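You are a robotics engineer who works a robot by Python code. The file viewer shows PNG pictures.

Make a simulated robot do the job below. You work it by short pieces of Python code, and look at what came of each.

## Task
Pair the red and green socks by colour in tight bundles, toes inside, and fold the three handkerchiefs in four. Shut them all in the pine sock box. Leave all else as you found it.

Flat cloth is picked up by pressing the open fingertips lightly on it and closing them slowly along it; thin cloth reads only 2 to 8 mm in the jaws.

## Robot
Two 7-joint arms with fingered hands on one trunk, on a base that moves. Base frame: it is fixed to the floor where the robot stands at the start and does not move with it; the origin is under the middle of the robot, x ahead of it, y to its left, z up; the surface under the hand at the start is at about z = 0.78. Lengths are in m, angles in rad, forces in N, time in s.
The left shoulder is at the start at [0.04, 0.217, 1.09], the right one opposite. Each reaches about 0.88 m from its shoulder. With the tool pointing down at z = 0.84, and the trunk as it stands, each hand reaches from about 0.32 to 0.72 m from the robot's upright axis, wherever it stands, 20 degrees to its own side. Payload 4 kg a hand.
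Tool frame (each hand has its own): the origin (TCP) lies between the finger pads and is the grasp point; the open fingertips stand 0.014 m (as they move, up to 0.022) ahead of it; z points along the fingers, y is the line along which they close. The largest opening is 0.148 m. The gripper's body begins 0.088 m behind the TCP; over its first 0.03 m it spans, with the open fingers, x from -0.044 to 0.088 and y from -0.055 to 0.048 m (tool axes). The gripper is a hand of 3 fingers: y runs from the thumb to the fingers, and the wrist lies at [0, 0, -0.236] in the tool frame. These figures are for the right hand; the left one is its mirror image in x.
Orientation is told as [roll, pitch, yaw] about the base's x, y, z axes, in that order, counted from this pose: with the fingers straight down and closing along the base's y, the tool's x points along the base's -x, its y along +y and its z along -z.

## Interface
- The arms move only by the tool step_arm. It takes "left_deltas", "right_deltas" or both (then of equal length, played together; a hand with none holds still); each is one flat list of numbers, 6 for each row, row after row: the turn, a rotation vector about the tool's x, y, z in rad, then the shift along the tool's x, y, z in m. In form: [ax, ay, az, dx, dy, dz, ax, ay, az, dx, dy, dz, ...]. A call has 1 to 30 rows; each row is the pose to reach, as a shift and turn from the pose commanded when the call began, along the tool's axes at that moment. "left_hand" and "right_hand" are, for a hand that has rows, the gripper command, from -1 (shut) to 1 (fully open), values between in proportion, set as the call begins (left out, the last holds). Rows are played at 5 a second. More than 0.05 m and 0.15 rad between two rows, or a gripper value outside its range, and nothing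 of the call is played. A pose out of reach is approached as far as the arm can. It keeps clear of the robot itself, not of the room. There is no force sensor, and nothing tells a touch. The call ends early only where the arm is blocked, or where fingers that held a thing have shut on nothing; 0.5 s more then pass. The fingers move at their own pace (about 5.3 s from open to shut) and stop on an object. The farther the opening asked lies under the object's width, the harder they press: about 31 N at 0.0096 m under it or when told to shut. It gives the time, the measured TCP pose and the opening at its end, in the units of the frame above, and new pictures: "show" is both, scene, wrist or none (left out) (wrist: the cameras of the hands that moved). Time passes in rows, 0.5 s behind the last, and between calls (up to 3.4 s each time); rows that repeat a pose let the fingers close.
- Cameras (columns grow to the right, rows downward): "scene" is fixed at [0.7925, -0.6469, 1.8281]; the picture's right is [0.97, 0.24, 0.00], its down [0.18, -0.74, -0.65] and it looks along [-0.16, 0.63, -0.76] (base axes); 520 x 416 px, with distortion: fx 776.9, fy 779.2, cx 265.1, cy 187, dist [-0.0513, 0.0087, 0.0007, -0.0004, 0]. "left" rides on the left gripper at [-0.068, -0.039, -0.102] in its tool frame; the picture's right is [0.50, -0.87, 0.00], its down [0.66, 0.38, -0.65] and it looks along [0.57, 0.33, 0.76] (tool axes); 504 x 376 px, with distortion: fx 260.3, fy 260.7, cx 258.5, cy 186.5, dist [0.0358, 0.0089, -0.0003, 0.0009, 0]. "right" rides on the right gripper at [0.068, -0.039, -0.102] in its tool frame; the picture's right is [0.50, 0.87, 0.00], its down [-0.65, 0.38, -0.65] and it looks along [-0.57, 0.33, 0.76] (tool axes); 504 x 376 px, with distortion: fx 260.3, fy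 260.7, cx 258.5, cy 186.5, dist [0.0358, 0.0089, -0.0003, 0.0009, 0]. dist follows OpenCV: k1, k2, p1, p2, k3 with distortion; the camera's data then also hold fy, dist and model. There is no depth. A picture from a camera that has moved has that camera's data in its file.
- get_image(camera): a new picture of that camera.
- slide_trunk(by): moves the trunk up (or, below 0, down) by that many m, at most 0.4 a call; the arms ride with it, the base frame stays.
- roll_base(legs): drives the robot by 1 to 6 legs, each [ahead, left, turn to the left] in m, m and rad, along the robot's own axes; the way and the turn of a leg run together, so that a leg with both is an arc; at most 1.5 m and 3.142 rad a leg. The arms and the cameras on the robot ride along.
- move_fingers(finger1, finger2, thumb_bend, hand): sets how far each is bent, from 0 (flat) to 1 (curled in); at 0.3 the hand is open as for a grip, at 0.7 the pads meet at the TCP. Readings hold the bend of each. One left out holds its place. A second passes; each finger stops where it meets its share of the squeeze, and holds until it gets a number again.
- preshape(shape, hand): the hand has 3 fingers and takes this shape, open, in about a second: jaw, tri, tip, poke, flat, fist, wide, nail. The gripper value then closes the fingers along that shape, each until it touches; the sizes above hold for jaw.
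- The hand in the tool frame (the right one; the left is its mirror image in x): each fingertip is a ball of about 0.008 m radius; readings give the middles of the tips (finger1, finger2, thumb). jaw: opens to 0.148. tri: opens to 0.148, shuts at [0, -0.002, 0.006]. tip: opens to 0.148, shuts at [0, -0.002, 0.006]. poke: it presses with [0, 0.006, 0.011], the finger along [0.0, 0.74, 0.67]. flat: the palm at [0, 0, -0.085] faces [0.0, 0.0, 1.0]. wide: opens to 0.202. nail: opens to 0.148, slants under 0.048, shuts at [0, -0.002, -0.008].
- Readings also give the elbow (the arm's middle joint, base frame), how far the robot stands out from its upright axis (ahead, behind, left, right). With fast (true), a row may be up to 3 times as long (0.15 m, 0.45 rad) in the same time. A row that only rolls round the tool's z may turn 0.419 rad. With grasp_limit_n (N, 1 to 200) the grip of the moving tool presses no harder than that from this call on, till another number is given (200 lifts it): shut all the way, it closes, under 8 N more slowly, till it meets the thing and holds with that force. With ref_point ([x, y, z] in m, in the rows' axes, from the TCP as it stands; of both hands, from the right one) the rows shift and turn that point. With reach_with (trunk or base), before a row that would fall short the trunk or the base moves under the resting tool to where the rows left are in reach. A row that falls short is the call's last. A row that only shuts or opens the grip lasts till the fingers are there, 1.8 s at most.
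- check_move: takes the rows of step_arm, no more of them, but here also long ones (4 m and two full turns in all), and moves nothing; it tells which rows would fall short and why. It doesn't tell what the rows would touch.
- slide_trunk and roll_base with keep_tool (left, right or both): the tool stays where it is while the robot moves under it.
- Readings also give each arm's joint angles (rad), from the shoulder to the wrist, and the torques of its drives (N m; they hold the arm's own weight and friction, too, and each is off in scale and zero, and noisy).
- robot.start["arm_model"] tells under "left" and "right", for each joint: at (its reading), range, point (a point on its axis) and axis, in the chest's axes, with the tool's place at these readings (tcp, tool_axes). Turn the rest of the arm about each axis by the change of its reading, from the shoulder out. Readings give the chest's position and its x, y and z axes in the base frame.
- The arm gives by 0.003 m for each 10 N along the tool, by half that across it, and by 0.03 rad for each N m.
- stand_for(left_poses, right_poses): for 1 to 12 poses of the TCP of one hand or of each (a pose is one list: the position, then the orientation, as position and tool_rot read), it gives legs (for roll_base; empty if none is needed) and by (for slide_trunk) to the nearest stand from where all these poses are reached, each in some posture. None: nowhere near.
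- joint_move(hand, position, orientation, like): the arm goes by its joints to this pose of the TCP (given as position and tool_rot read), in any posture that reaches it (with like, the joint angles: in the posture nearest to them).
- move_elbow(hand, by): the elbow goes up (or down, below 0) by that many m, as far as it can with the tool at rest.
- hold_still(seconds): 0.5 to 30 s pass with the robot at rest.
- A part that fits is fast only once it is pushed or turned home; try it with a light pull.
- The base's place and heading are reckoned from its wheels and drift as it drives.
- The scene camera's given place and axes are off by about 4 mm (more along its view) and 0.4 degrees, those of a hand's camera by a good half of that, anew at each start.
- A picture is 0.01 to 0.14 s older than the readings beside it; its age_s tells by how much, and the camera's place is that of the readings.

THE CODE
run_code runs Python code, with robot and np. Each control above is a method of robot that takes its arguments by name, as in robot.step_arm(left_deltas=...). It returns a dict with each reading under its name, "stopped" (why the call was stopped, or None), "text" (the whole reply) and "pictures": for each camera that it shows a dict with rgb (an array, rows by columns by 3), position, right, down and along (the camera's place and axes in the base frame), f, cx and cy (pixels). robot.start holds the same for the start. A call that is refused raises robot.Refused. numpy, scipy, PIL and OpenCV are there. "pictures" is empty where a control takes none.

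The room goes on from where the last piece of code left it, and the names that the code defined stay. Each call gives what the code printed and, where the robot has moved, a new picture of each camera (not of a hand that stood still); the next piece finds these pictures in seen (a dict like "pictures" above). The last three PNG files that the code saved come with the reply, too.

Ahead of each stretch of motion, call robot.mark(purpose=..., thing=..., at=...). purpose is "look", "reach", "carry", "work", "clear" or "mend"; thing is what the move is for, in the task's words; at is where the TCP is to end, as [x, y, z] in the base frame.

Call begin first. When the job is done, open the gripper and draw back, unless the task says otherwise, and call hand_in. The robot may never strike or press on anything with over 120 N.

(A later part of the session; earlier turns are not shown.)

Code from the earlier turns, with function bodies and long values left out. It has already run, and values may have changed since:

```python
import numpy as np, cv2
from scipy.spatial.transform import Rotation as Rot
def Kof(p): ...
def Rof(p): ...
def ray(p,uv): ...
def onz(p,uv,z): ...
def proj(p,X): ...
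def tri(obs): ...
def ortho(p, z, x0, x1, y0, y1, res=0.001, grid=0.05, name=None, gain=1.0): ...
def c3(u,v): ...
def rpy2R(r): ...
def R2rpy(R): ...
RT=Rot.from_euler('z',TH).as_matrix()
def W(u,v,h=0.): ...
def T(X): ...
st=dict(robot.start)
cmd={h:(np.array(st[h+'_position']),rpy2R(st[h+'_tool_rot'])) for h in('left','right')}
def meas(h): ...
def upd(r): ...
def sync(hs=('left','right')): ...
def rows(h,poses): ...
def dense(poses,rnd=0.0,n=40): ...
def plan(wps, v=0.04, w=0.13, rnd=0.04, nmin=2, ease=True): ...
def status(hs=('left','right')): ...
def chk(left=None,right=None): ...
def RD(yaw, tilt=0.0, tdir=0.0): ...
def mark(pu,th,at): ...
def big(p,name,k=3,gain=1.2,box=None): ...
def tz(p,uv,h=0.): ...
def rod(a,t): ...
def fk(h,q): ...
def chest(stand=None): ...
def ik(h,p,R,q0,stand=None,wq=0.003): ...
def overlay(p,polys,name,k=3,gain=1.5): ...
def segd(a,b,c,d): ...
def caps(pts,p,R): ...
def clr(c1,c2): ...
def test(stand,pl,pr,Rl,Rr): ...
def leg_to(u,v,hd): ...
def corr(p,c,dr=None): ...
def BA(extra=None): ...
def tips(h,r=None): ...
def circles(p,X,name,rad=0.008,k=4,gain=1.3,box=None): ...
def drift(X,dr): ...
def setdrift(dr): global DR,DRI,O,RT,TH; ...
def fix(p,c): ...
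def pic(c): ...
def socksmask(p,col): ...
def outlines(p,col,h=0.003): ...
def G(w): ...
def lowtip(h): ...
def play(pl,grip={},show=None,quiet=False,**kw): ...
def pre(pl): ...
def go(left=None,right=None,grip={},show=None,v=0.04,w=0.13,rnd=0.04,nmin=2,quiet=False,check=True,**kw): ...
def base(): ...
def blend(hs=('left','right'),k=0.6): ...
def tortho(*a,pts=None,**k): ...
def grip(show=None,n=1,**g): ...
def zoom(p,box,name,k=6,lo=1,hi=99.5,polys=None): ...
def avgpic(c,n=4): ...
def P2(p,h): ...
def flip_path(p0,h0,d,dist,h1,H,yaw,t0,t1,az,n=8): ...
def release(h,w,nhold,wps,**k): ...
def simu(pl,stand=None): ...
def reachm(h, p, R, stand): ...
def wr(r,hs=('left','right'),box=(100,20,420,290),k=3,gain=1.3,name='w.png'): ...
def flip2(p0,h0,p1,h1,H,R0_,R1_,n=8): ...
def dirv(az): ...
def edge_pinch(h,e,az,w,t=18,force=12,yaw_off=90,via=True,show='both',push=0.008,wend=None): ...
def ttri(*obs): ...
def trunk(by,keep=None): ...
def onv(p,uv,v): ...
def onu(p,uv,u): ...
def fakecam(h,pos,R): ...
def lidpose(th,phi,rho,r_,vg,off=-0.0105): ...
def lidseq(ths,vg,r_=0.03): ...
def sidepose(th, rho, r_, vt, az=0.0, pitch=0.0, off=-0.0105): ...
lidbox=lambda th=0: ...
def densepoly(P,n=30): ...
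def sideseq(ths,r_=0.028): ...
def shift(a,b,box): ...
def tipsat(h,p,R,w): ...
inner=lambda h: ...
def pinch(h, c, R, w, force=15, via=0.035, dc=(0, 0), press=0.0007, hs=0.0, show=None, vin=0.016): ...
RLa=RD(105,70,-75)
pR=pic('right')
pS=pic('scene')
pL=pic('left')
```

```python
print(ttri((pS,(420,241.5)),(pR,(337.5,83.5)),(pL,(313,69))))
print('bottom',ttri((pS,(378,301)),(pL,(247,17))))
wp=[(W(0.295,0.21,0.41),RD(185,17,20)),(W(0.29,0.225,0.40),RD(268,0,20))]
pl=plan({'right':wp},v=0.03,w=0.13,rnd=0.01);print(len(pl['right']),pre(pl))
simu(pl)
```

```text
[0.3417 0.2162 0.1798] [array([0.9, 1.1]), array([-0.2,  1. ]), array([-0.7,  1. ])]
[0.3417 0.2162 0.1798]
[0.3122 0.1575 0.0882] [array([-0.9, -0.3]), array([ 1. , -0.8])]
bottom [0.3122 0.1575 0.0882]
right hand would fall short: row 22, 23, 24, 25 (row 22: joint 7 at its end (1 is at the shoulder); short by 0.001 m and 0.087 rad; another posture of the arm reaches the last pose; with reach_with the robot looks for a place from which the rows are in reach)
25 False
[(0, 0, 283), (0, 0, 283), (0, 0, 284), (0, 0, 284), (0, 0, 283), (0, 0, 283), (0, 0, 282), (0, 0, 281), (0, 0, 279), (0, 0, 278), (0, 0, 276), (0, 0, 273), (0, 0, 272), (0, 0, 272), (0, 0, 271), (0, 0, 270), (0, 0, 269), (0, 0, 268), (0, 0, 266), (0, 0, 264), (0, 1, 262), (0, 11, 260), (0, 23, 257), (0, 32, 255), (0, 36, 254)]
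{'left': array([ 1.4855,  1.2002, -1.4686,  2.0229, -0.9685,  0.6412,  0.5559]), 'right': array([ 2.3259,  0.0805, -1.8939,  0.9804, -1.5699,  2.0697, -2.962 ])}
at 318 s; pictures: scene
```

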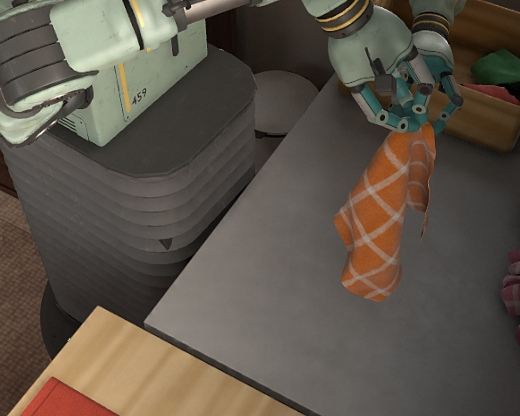

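```python
qR=np.array(st['right_joint angles'])
for P_ in[(0.29,0.225,0.40),(0.24,0.22,0.39),(0.22,0.17,0.39)]:
  for t,td in[(0,0),(12,20),(15,70),(15,110)]:
    q=qR
    for yaw in(150,200,245):
        q,e,_=ik('right',W(*P_),RD(yaw,t,td),q)
    print(P_,t,td,round(e,4),np.round(q,2))
```

```text
(0.29, 0.225, 0.4) 0 0 0.0106 [ 2.32 -0.07 -2.07  0.66 -1.57  2.31 -2.96]
(0.29, 0.225, 0.4) 12 20 0.0001 [ 2.36  0.08 -1.96  0.96 -1.48  1.96 -2.62]
(0.29, 0.225, 0.4) 15 70 0.0001 [ 2.28  0.12 -1.87  0.87 -1.44  2.04 -2.7 ]
(0.29, 0.225, 0.4) 15 110 0.0093 [ 2.22  0.03 -1.89  0.61 -1.56  2.35 -2.96]
(0.24, 0.22, 0.39) 0 0 0.0001 [ 2.39  0.06 -2.01  0.99 -1.48  2.2  -2.73]
(0.24, 0.22, 0.39) 12 20 0.0001 [ 2.42  0.21 -1.89  1.29 -1.46  1.87 -2.39]
(0.24, 0.22, 0.39) 15 70 0.0001 [ 2.32  0.27 -1.78  1.23 -1.42  1.91 -2.43]
(0.24, 0.22, 0.39) 15 110 0.0001 [ 2.28  0.18 -1.84  0.98 -1.43  2.18 -2.69]
(0.22, 0.17, 0.39) 0 0 0.0001 [ 2.43  0.21 -2.    1.18 -1.48  2.15 -2.68]
(0.22, 0.17, 0.39) 12 20 0.0001 [ 2.46  0.35 -1.9   1.43 -1.47  1.86 -2.39]
(0.22, 0.17, 0.39) 15 70 0.0001 [ 2.35  0.41 -1.8   1.36 -1.42  1.91 -2.44]
(0.22, 0.17, 0.39) 15 110 0.0001 [ 2.31  0.33 -1.85  1.15 -1.43  2.16 -2.67]
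at 318 s; pictures: none, as the robot has not moved
```

```python
mark('work','orange handkerchief',W(0.26,0.215,0.39))
wp=[(W(0.28,0.207,0.405),RD(180,24,20)),(W(0.26,0.215,0.39),RD(260,13,20))]
go(right=wp,v=0.03,w=0.125,rnd=0.01)
def three(bR=None,bS=(280,100,460,320),bL=(100,0,400,300)):
    global pR,pS,pL
    pR=pic('right');pS=pic('scene');pL=pic('left')
    zoom(pR,bR or (100,0,450,250),'a.png',k=3);zoom(pS,bS,'b.png',k=5);zoom(pL,bL,'c.png',k=4)
three()
```

```text
right T [0.2604 0.2164 0.3904] err mm [0.8 1.2 0.4] rot err 0.002 w 0.0 q [2.407, 0.206, -1.913, 1.262, -1.456, 1.833, -2.662] elb [ 0.0172 -0.001   0.556 ]
at 325 s; pictures: scene, right, a.png, b.png, c.png
```

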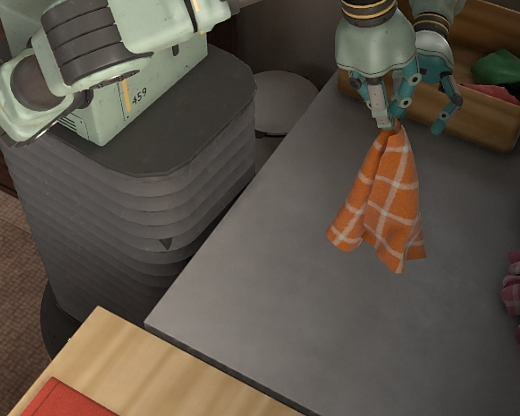

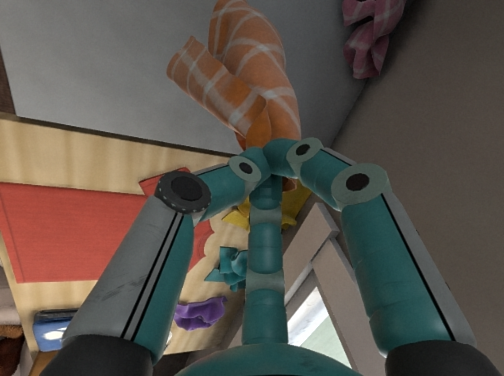

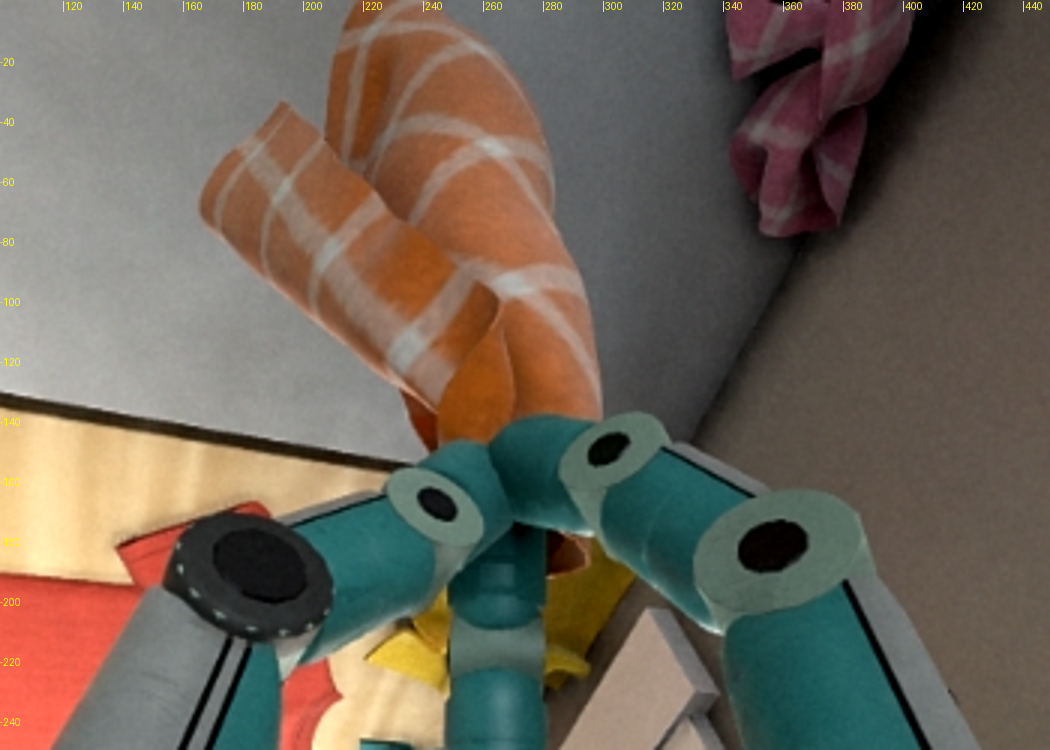

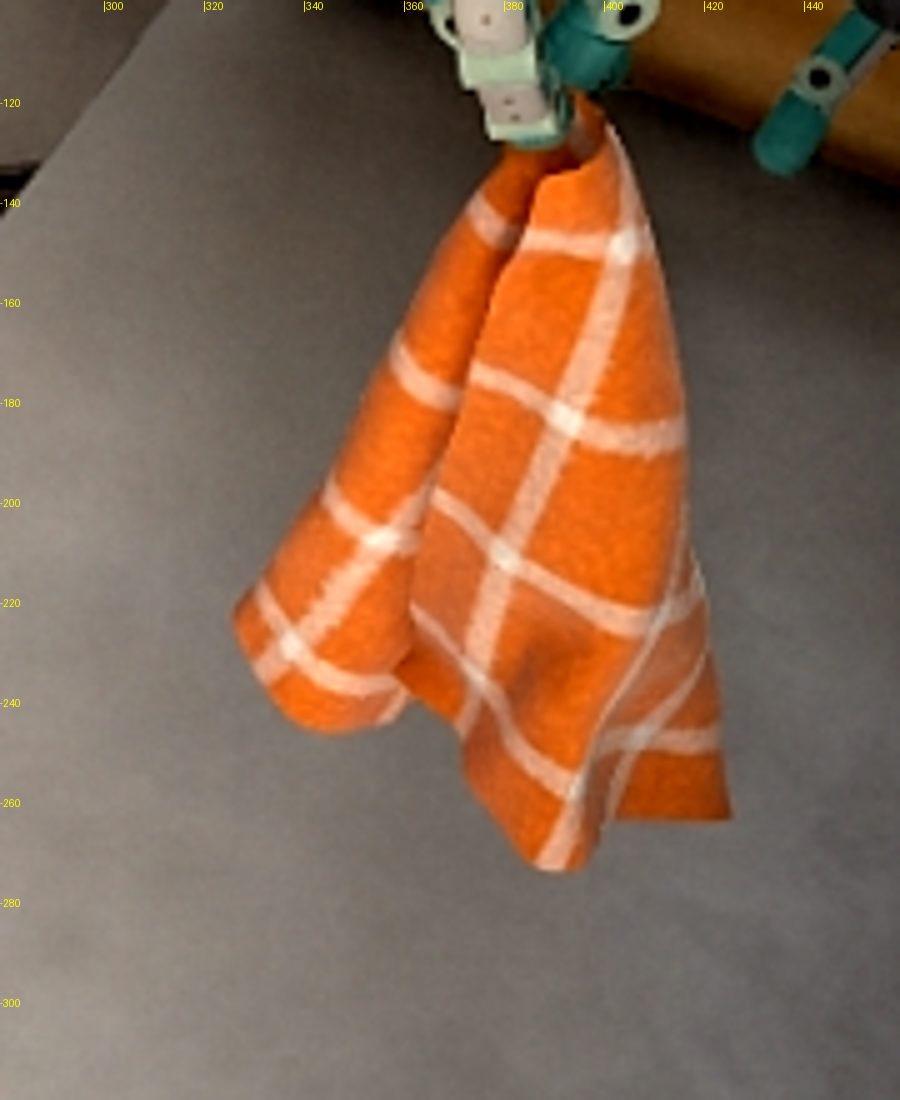

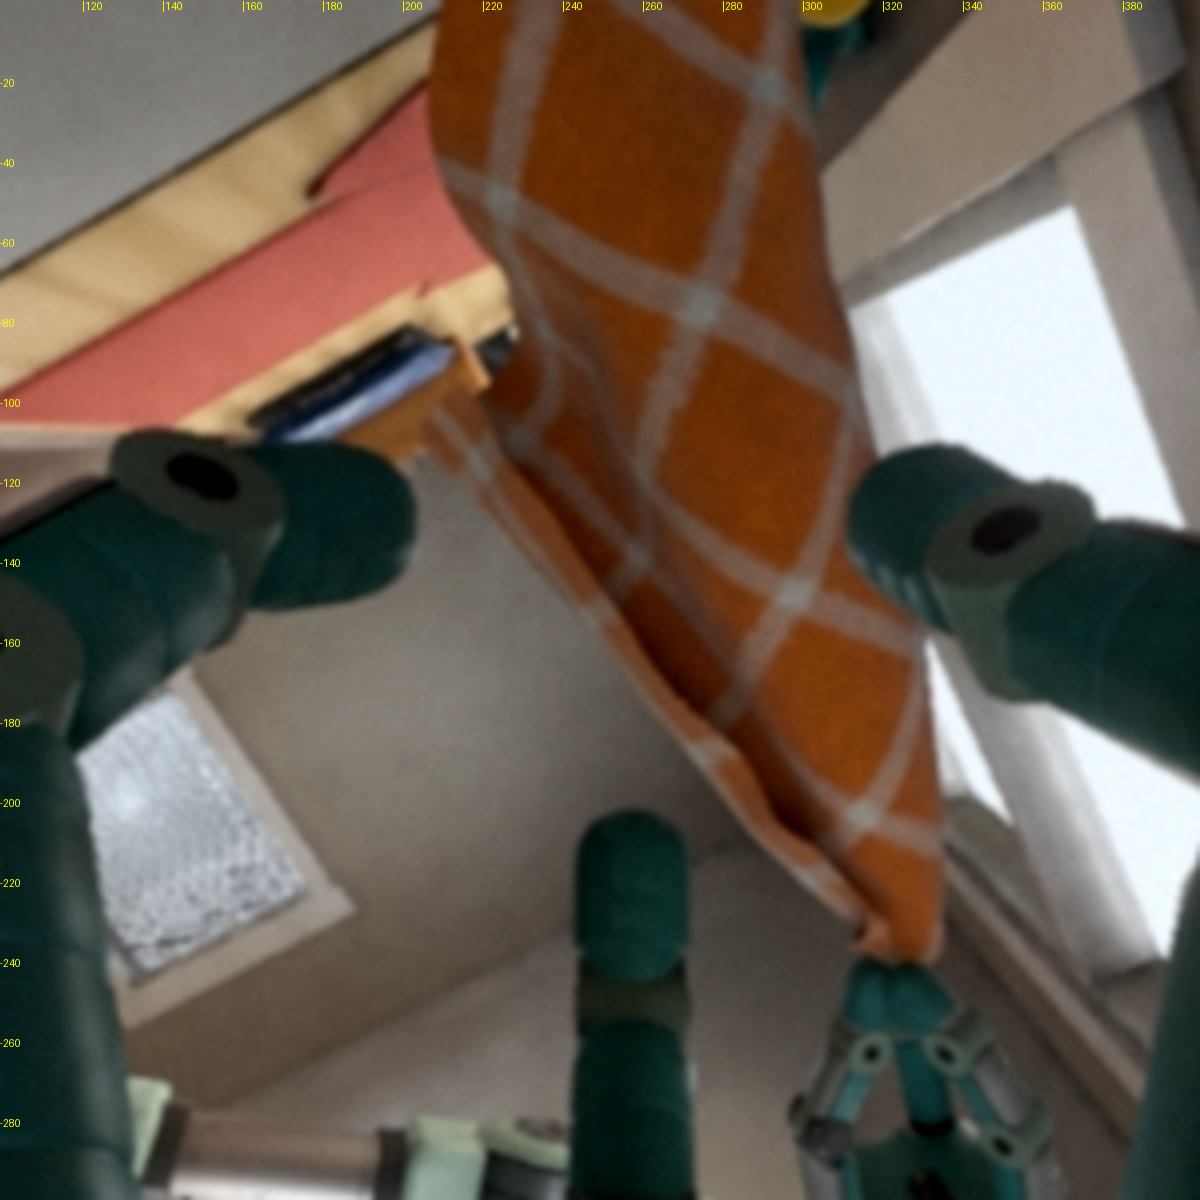

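```python
pR=avgpic('right');pL=avgpic('left');pS=avgpic('scene')
zoom(pL,(185,60,285,180),'c.png',k=9);zoom(pR,(150,0,290,140),'a.png',k=7)
A=ttri((pR,(193,33)),(pL,(215.5,95)));print('corner',A)
print('stripe end 1',ttri((pR,(206,46.5)),(pL,(222,110))))
print('cross',ttri((pR,(192.5,62)),(pL,(219,114.5))))
print('bend',ttri((pR,(165,66)),(pS,(326,223))))
print('lobe crossing',ttri((pR,(222,8)),(pL,(224,50))))
print('lobe crossing2',ttri((pR,(218,52)),(pL,(229,108.5))))
print(T(pR['position']),T(pL['position']))
```

```text
[0.2351 0.2288 0.1532] [array([0.4, 0.2]), array([-0.4,  0.2])]
corner [0.2351 0.2288 0.1532]
[0.241  0.2242 0.1705] [array([-6.9, -3.1]), array([ 6.4, -2.5])]
stripe end 1 [0.241  0.2242 0.1705]
[0.2321 0.2053 0.172 ] [array([-5. , -2.2]), array([ 4.3, -1.8])]
cross [0.2321 0.2053 0.172 ]
[0.2091 0.1907 0.1678] [array([-1.5,  0. ]), array([1.1, 0.2])]
bend [0.2091 0.1907 0.1678]
[0.2636 0.2585 0.1266] [array([0.3, 0.1]), array([-0.4,  0.2])]
lobe crossing [0.2636 0.2585 0.1266]
[0.2512 0.2235 0.1734] [array([-9.3, -4. ]), array([ 8.8, -3. ])]
lobe crossing2 [0.2512 0.2235 0.1734]
[0.2098 0.2833 0.489 ] [0.2539 0.5262 0.1812]
at 325 s; pictures: c.png, a.png
```

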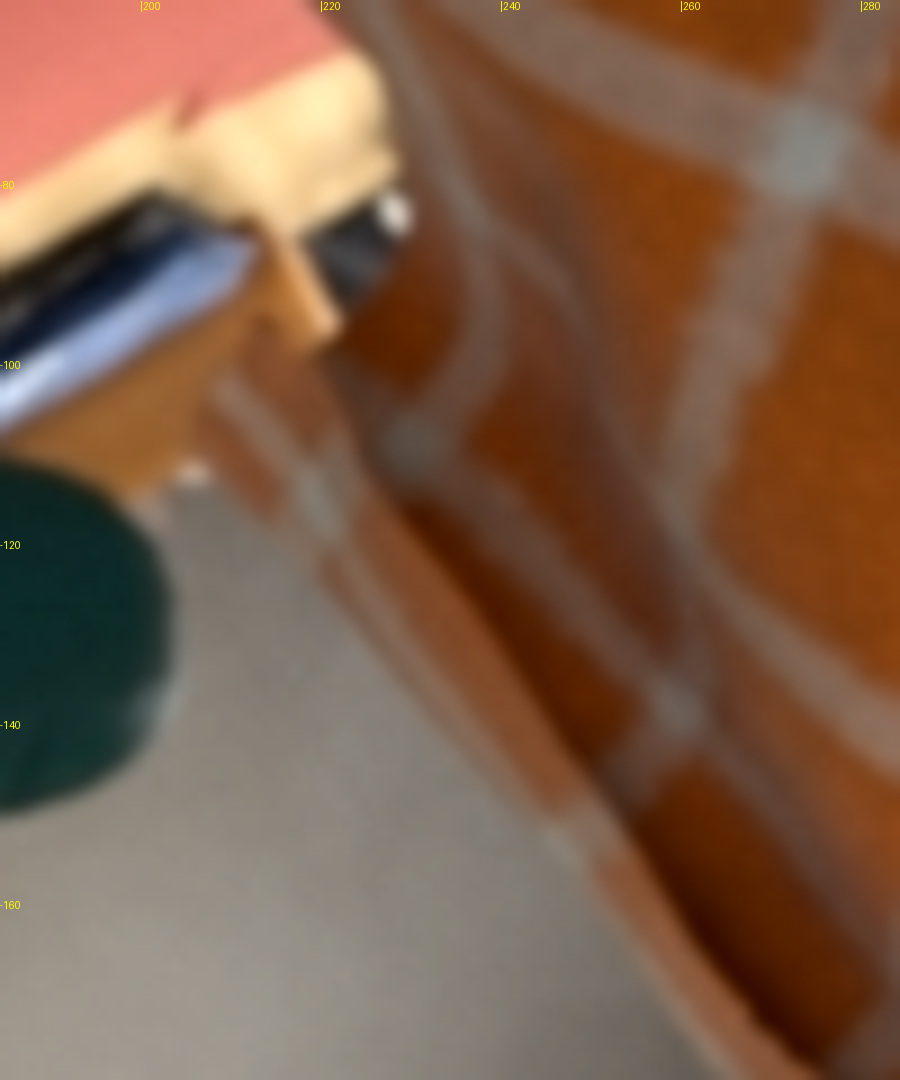

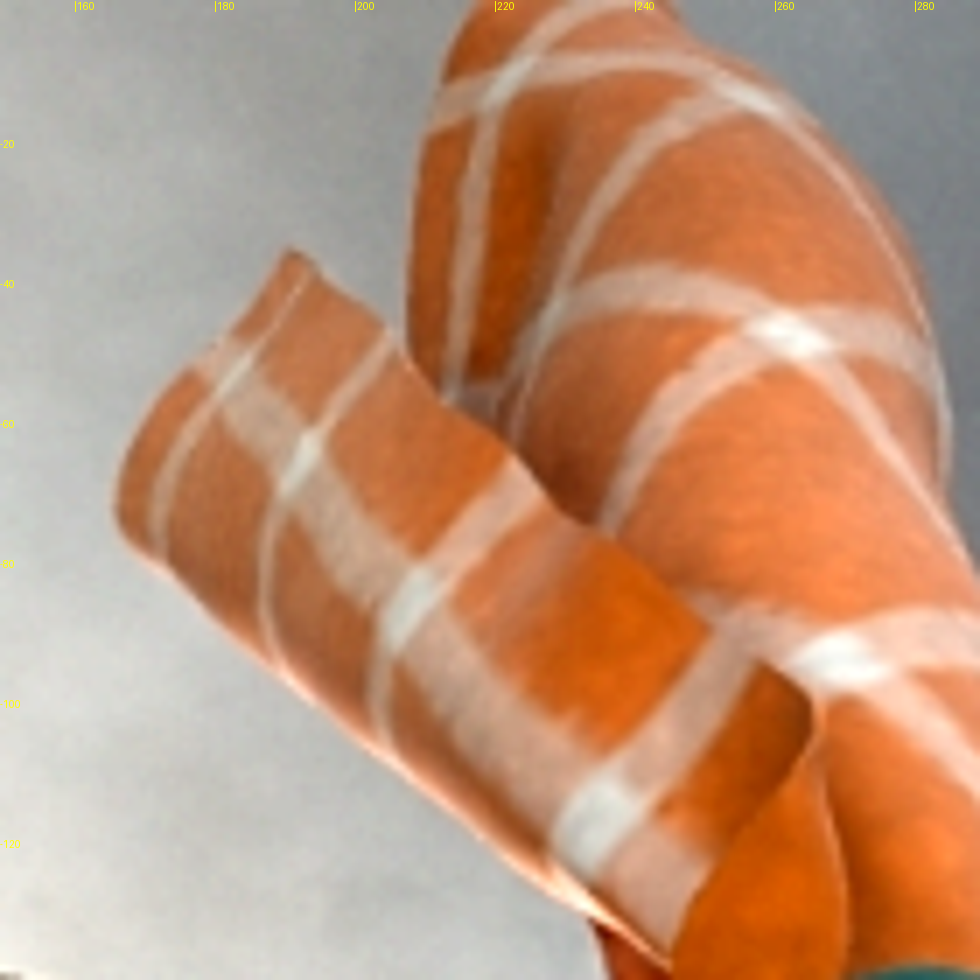

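```python
for nm,a,b in[('c1',(255,12),(291,21)),('c2',(228,43),(238,87)),('c3',(262,47),(275,75)),('c3b',(262,47),(297,147)),('c4',(268,94),(315,202)),('c5',(228,43),(260,120)),('c6',(215,55),(238,87)),('cr',(182.5,53),(219,114.5)),('e1',(193,36),(222,106)),('e2',(206,47),(248,148))]:
    print(nm,end=' ');ttri((pR,a),(pL,b))
for uv in[(208,0),(207,30),(224,62),(228,80)]:print(uv,onv(pL,uv,0.26))
```

```text
c1 [0.3123 0.2702 0.134 ] [array([11.1,  1.5]), array([-15. ,   5.3])]
c2 [0.2665 0.2321 0.1589] [array([-5.3, -2. ]), array([ 5.5, -1.8])]
c3 [0.3039 0.2403 0.1674] [array([-4.4, -1. ]), array([ 4.9, -1.2])]
c3b [0.2865 0.2504 0.2404] [array([-0.2, -0. ]), array([ 0.1, -0. ])]
c4 [0.2786 0.234  0.3137] [array([0.4, 0.1]), array([-0.3,  0. ])]
c5 [0.2651 0.238  0.1979] [array([-0.1, -0. ]), array([ 0.1, -0. ])]
c6 [0.2614 0.2154 0.1565] [array([-0.4, -0.1]), array([ 0.4, -0.2])]
cr [0.2266 0.2103 0.1716] [array([0.4, 0.2]), array([-0.4,  0.2])]
e1 [0.235  0.2282 0.166 ] [array([0.8, 0.4]), array([-0.7,  0.3])]
e2 [0.2409 0.2323 0.2189] [array([-2. , -0.8]), array([ 1.5, -0.6])]
(208, 0) [0.271 0.26  0.088]
(207, 30) [0.2585 0.26   0.1066]
(224, 62) [0.2589 0.26   0.1354]
(228, 80) [0.2545 0.26   0.1503]
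at 325 s; pictures: none, as the robot has not moved
```

```python
Rm=RD(-66+180,70,-66)
Cm=W(0.2265,0.2075,0.171);Pm=Cm-0.006*Rm[:,2]
print(T(tipsat('left',Pm,Rm,0.038)))
mark('reach','orange handkerchief',Pm)
go(left=[(Pm-0.05*Rm[:,2],Rm)],grip={'left':G(0.038)},v=0.03)
pR=avgpic('right');pL=avgpic('left');pS=avgpic('scene')
X=tipsat('left',Pm,Rm,0.038)
circles(pR,X,'a.png',k=6,box=(110,0,300,150));circles(pL,X,'c.png',k=4,box=(130,0,400,260))
```

```text
[[0.2109 0.2093 0.149 ]
 [0.2174 0.1947 0.193 ]
 [0.2512 0.2185 0.171 ]]
left T [0.2056 0.2562 0.1907] err mm [0.7 0.4 0.5] rot err 0.004 w 0.0375 q [1.429, 0.871, -1.496, 2.37, -2.625, 0.661, 2.265] elb [0.0827 0.7362 0.259 ]
at 327 s; pictures: scene, left, a.png, c.png
```

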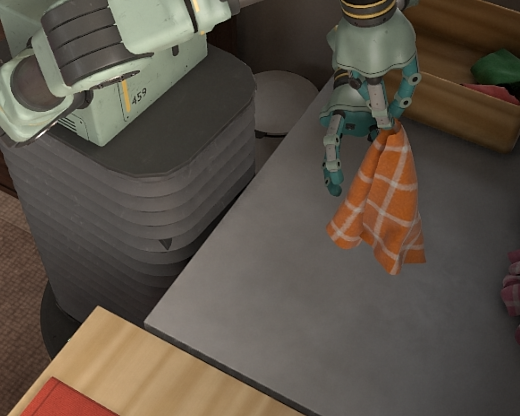

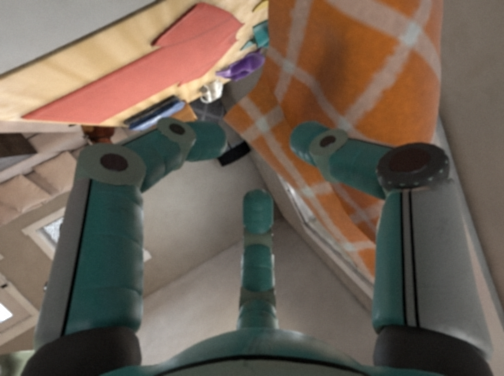

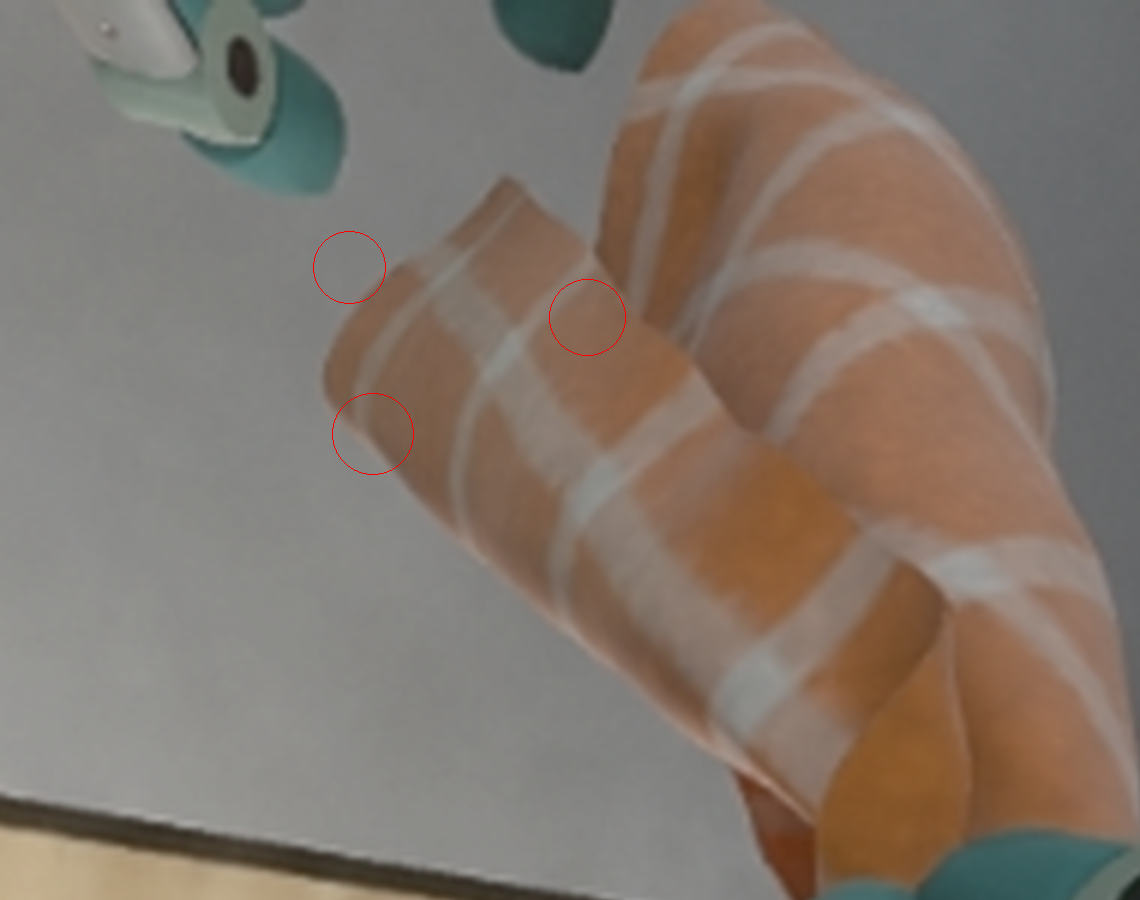

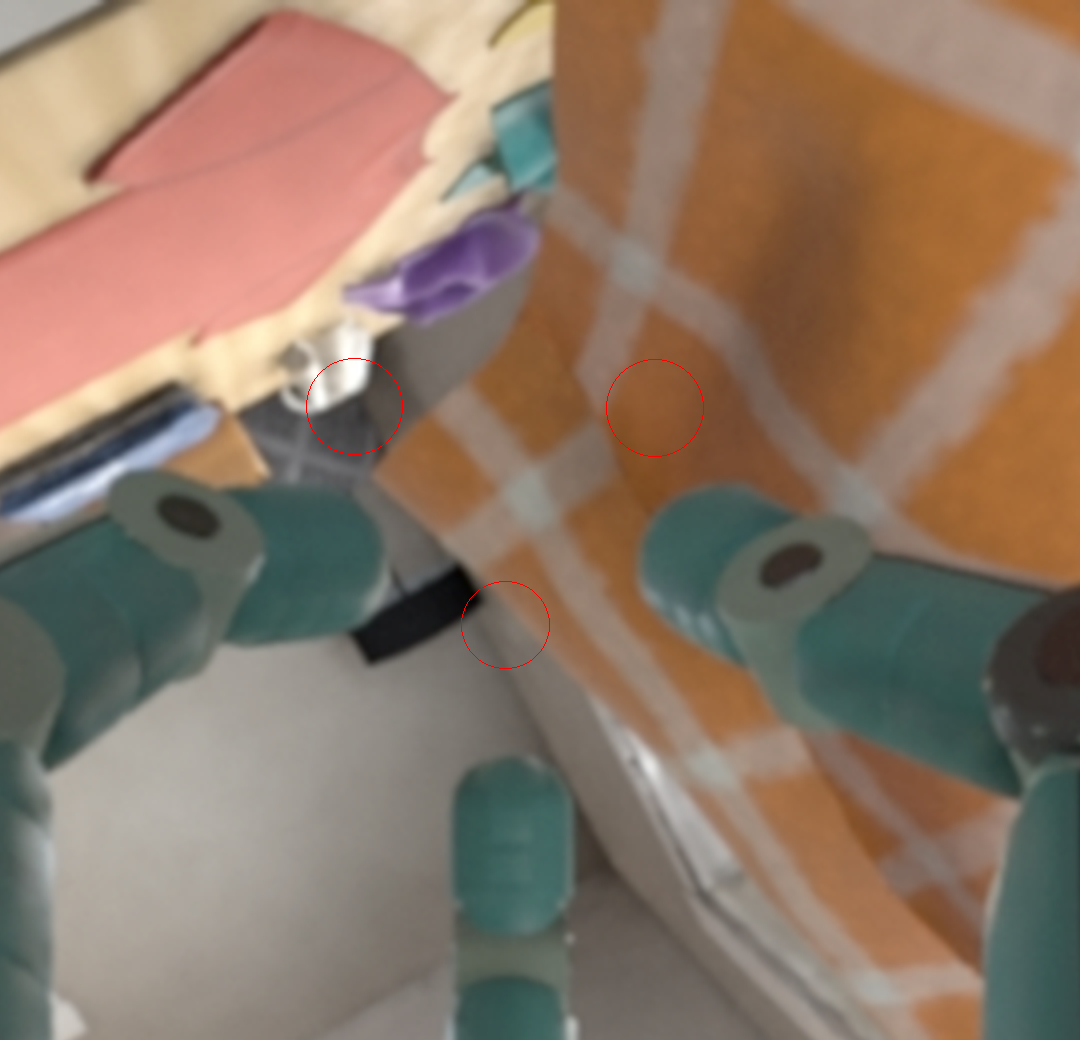

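```python
Pm=W(0.2275,0.2095,0.171)-0.006*Rm[:,2]
go(left=[(Pm+RT@np.array([-0.004,0.022,0.007]),Rm),(Pm,Rm)],v=0.013,rnd=0.01)
pR=pic('right');pL=pic('left');pS=pic('scene')
zoom(pR,(110,0,300,150),'a.png',k=6);zoom(pL,(130,20,400,280),'c.png',k=4)
```

```text
left T [0.2258 0.215  0.1733] err mm [0.6 0.2 0.2] rot err 0.003 w 0.0375 q [1.382, 0.733, -1.492, 2.264, -2.704, 0.693, 2.276] elb [0.111  0.6953 0.24  ]
at 329 s; pictures: scene, left, a.png, c.png
```

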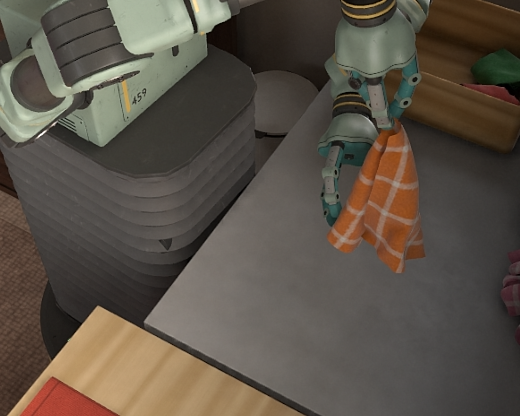

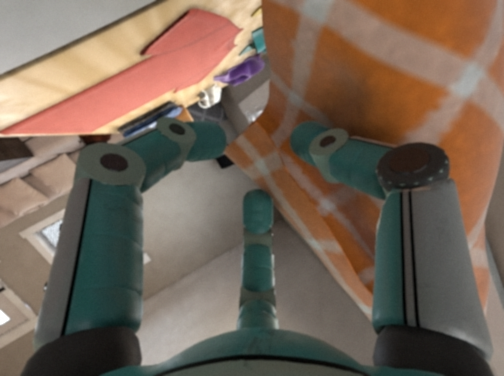

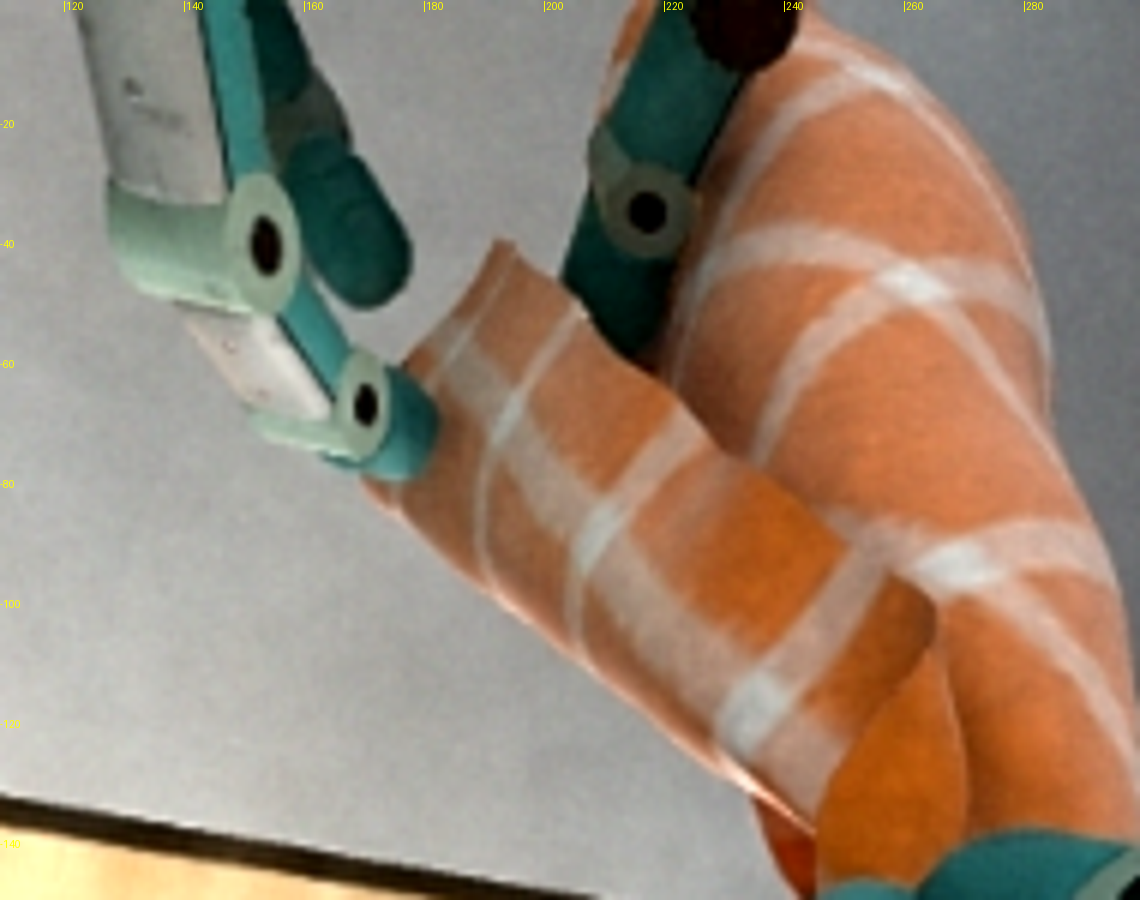

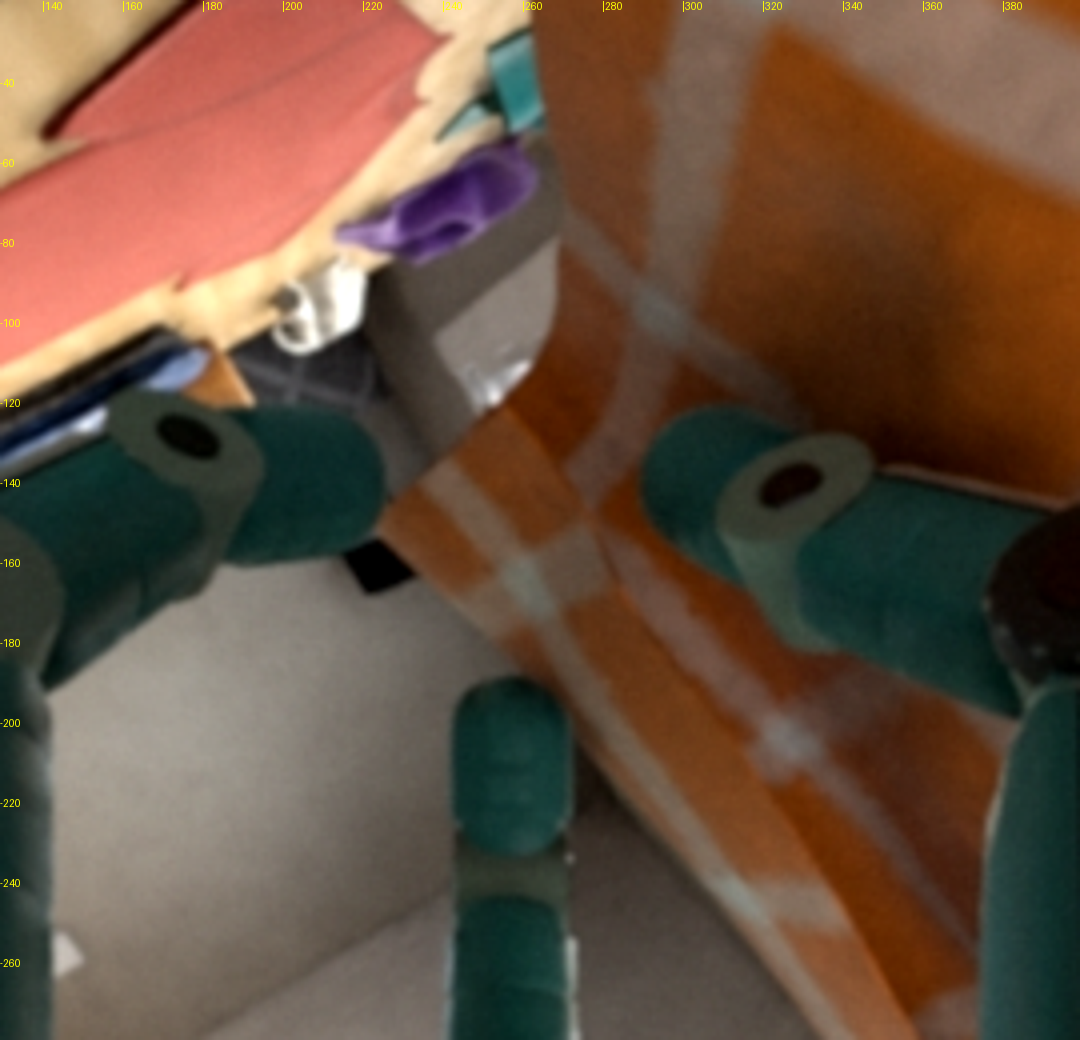

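```python
n=8;d=RT@np.array([0.005,-0.003,0.0])
pl={'left':[(Pm+d*min(1,2*s),Rm) for s in np.linspace(1/n,1,n)]}
play(pl,grip={'left':-1},grasp_limit_n=15);print(st['left_fingertips'])
pR=pic('right');pL=pic('left');pS=pic('scene')
zoom(pR,(110,0,300,150),'a.png',k=6);zoom(pL,(130,20,400,280),'c.png',k=4)
```

```text
left T [0.2306 0.2121 0.1736] err mm [0.5 0.3 0.5] rot err 0.003 w 0.0 q [1.384, 0.724, -1.491, 2.243, -2.69, 0.684, 2.267] elb [0.1128 0.6927 0.24  ]
[[-0.0048, 0.0038, 0.0077], [0.0059, 0.0066, 0.0068], [0.0, -0.0075, 0.0071]]
at 332 s; pictures: scene, left, a.png, c.png
```

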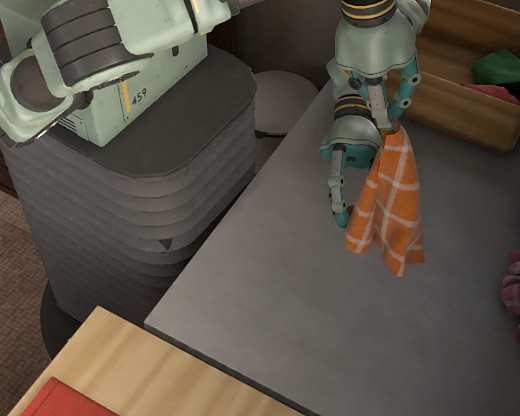

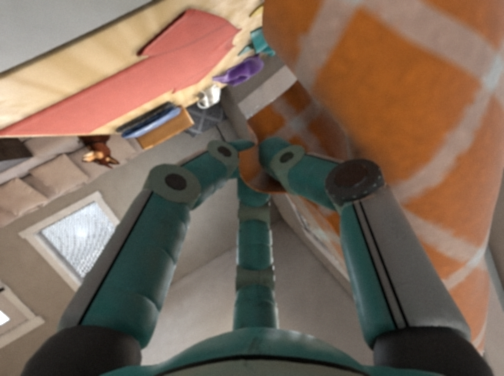

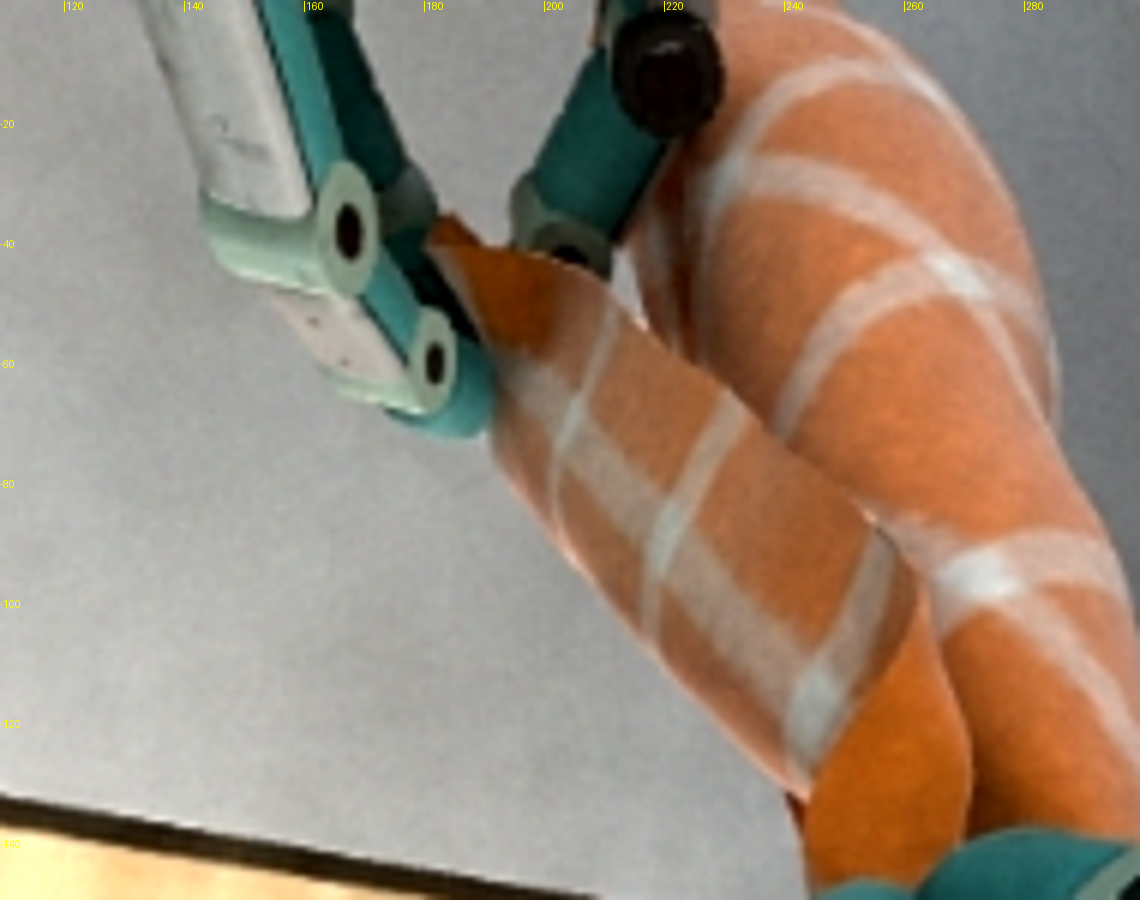

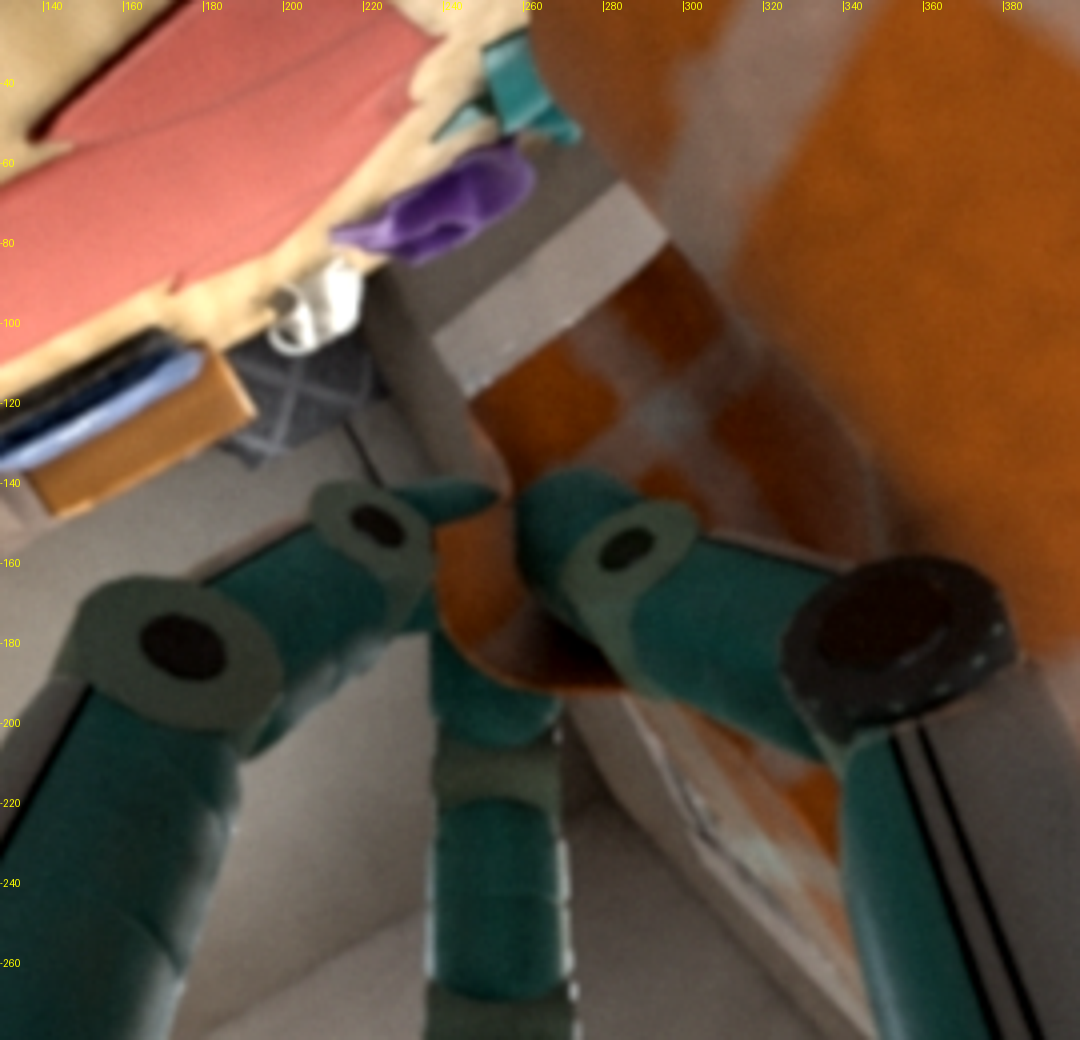

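```python
from scipy.spatial.transform import Slerp
def tipc(h): p,R=cmd[h];return p+0.006*R[:,2]
def slerp(R0,R1,s): return R0@Rot.from_rotvec(Rot.from_matrix(R0.T@R1).as_rotvec()*s).as_matrix()
def spread(mid1,L1,RL1,RR1,n=10,bulge=0.0):
    a=T(tipc('left'));b=T(tipc('right'));m0=(a+b)/2;d0=a-b;L0=np.linalg.norm(d0);d0/=L0;d1=np.array([0,1.,0])
    ax=np.cross(d0,d1);an=np.arctan2(np.linalg.norm(ax),d0@d1);ax/=np.linalg.norm(ax)
    wl=[];wr_=[]
    for s in np.linspace(1/n,1,n):
        d=Rot.from_rotvec(ax*an*s).apply(d0);L=L0+(L1-L0)*s-0.006*np.sin(np.pi*s);m=m0+(np.array(mid1)-m0)*s+np.array([0,0,bulge*np.sin(np.pi*s)])
        Rl=slerp(cmd['left'][1],RL1,s);Rr=slerp(cmd['right'][1],RR1,s)
        wl.append((W(*(m+d*L/2))-0.006*Rl[:,2],Rl));wr_.append((W(*(m-d*L/2))-0.006*Rr[:,2],Rr))
    print('L0',round(L0,4));return wl,wr_
RLh=RD(100,22,-40);RRh=RD(245,20,30)
wl,wr_=spread((0.33,0.29,0.30),0.212,RLh,RRh,bulge=0.02)
pl=plan({'left':wl,'right':wr_},v=0.025,w=0.1,rnd=0.005);print(len(pl['left']),pre(pl));simu(pl)
```

```text
L0 0.2153
13 True
[(0, 0, 179), (0, 0, 179), (0, 0, 177), (0, 0, 175), (0, 0, 173), (0, 0, 170), (0, 0, 167), (0, 0, 163), (0, 0, 158), (0, 0, 153), (0, 0, 148), (0, 0, 143), (0, 0, 142)]
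{'left': array([ 2.2291,  0.605 , -1.89  ,  1.5166, -1.5956,  1.5567,  0.6592]), 'right': array([ 2.2064,  0.3197, -1.9051,  1.325 , -1.5254,  1.5364, -2.3072])}
at 332 s; pictures: scene
```

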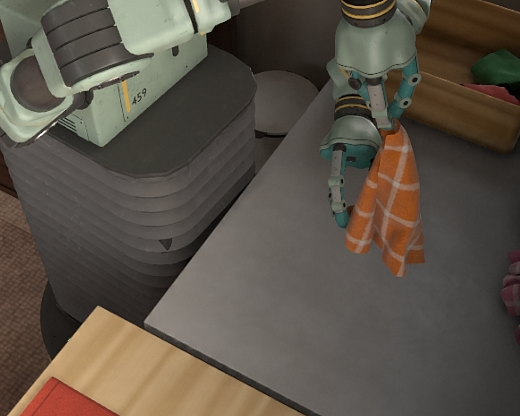

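```python
mark('work','orange handkerchief',wl[-1][0])
play(pl)
pR=pic('right');pL=pic('left');pS=pic('scene')
zoom(pR,(0,0,504,376),'a.png',k=2);zoom(pS,(320,40,520,340),'b.png',k=4);zoom(pL,(0,0,504,376),'c.png',k=2)
```

```text
left T [0.3282 0.3972 0.3054] err mm [-0.2 -0.2 -0.2] rot err 0.008 w 0.0 q [2.281, 0.604, -1.976, 1.555, -1.518, 1.471, 0.689] elb [0.0687 0.6614 0.491 ]
right T [0.3284 0.1834 0.3057] err mm [0.3 0.4 0.1] rot err 0.004 w 0.0 q [2.213, 0.332, -1.911, 1.365, -1.527, 1.515, -2.276] elb [ 0.0517 -0.0494  0.498 ]
at 337 s; pictures: scene, right, left, a.png, b.png, c.png
```

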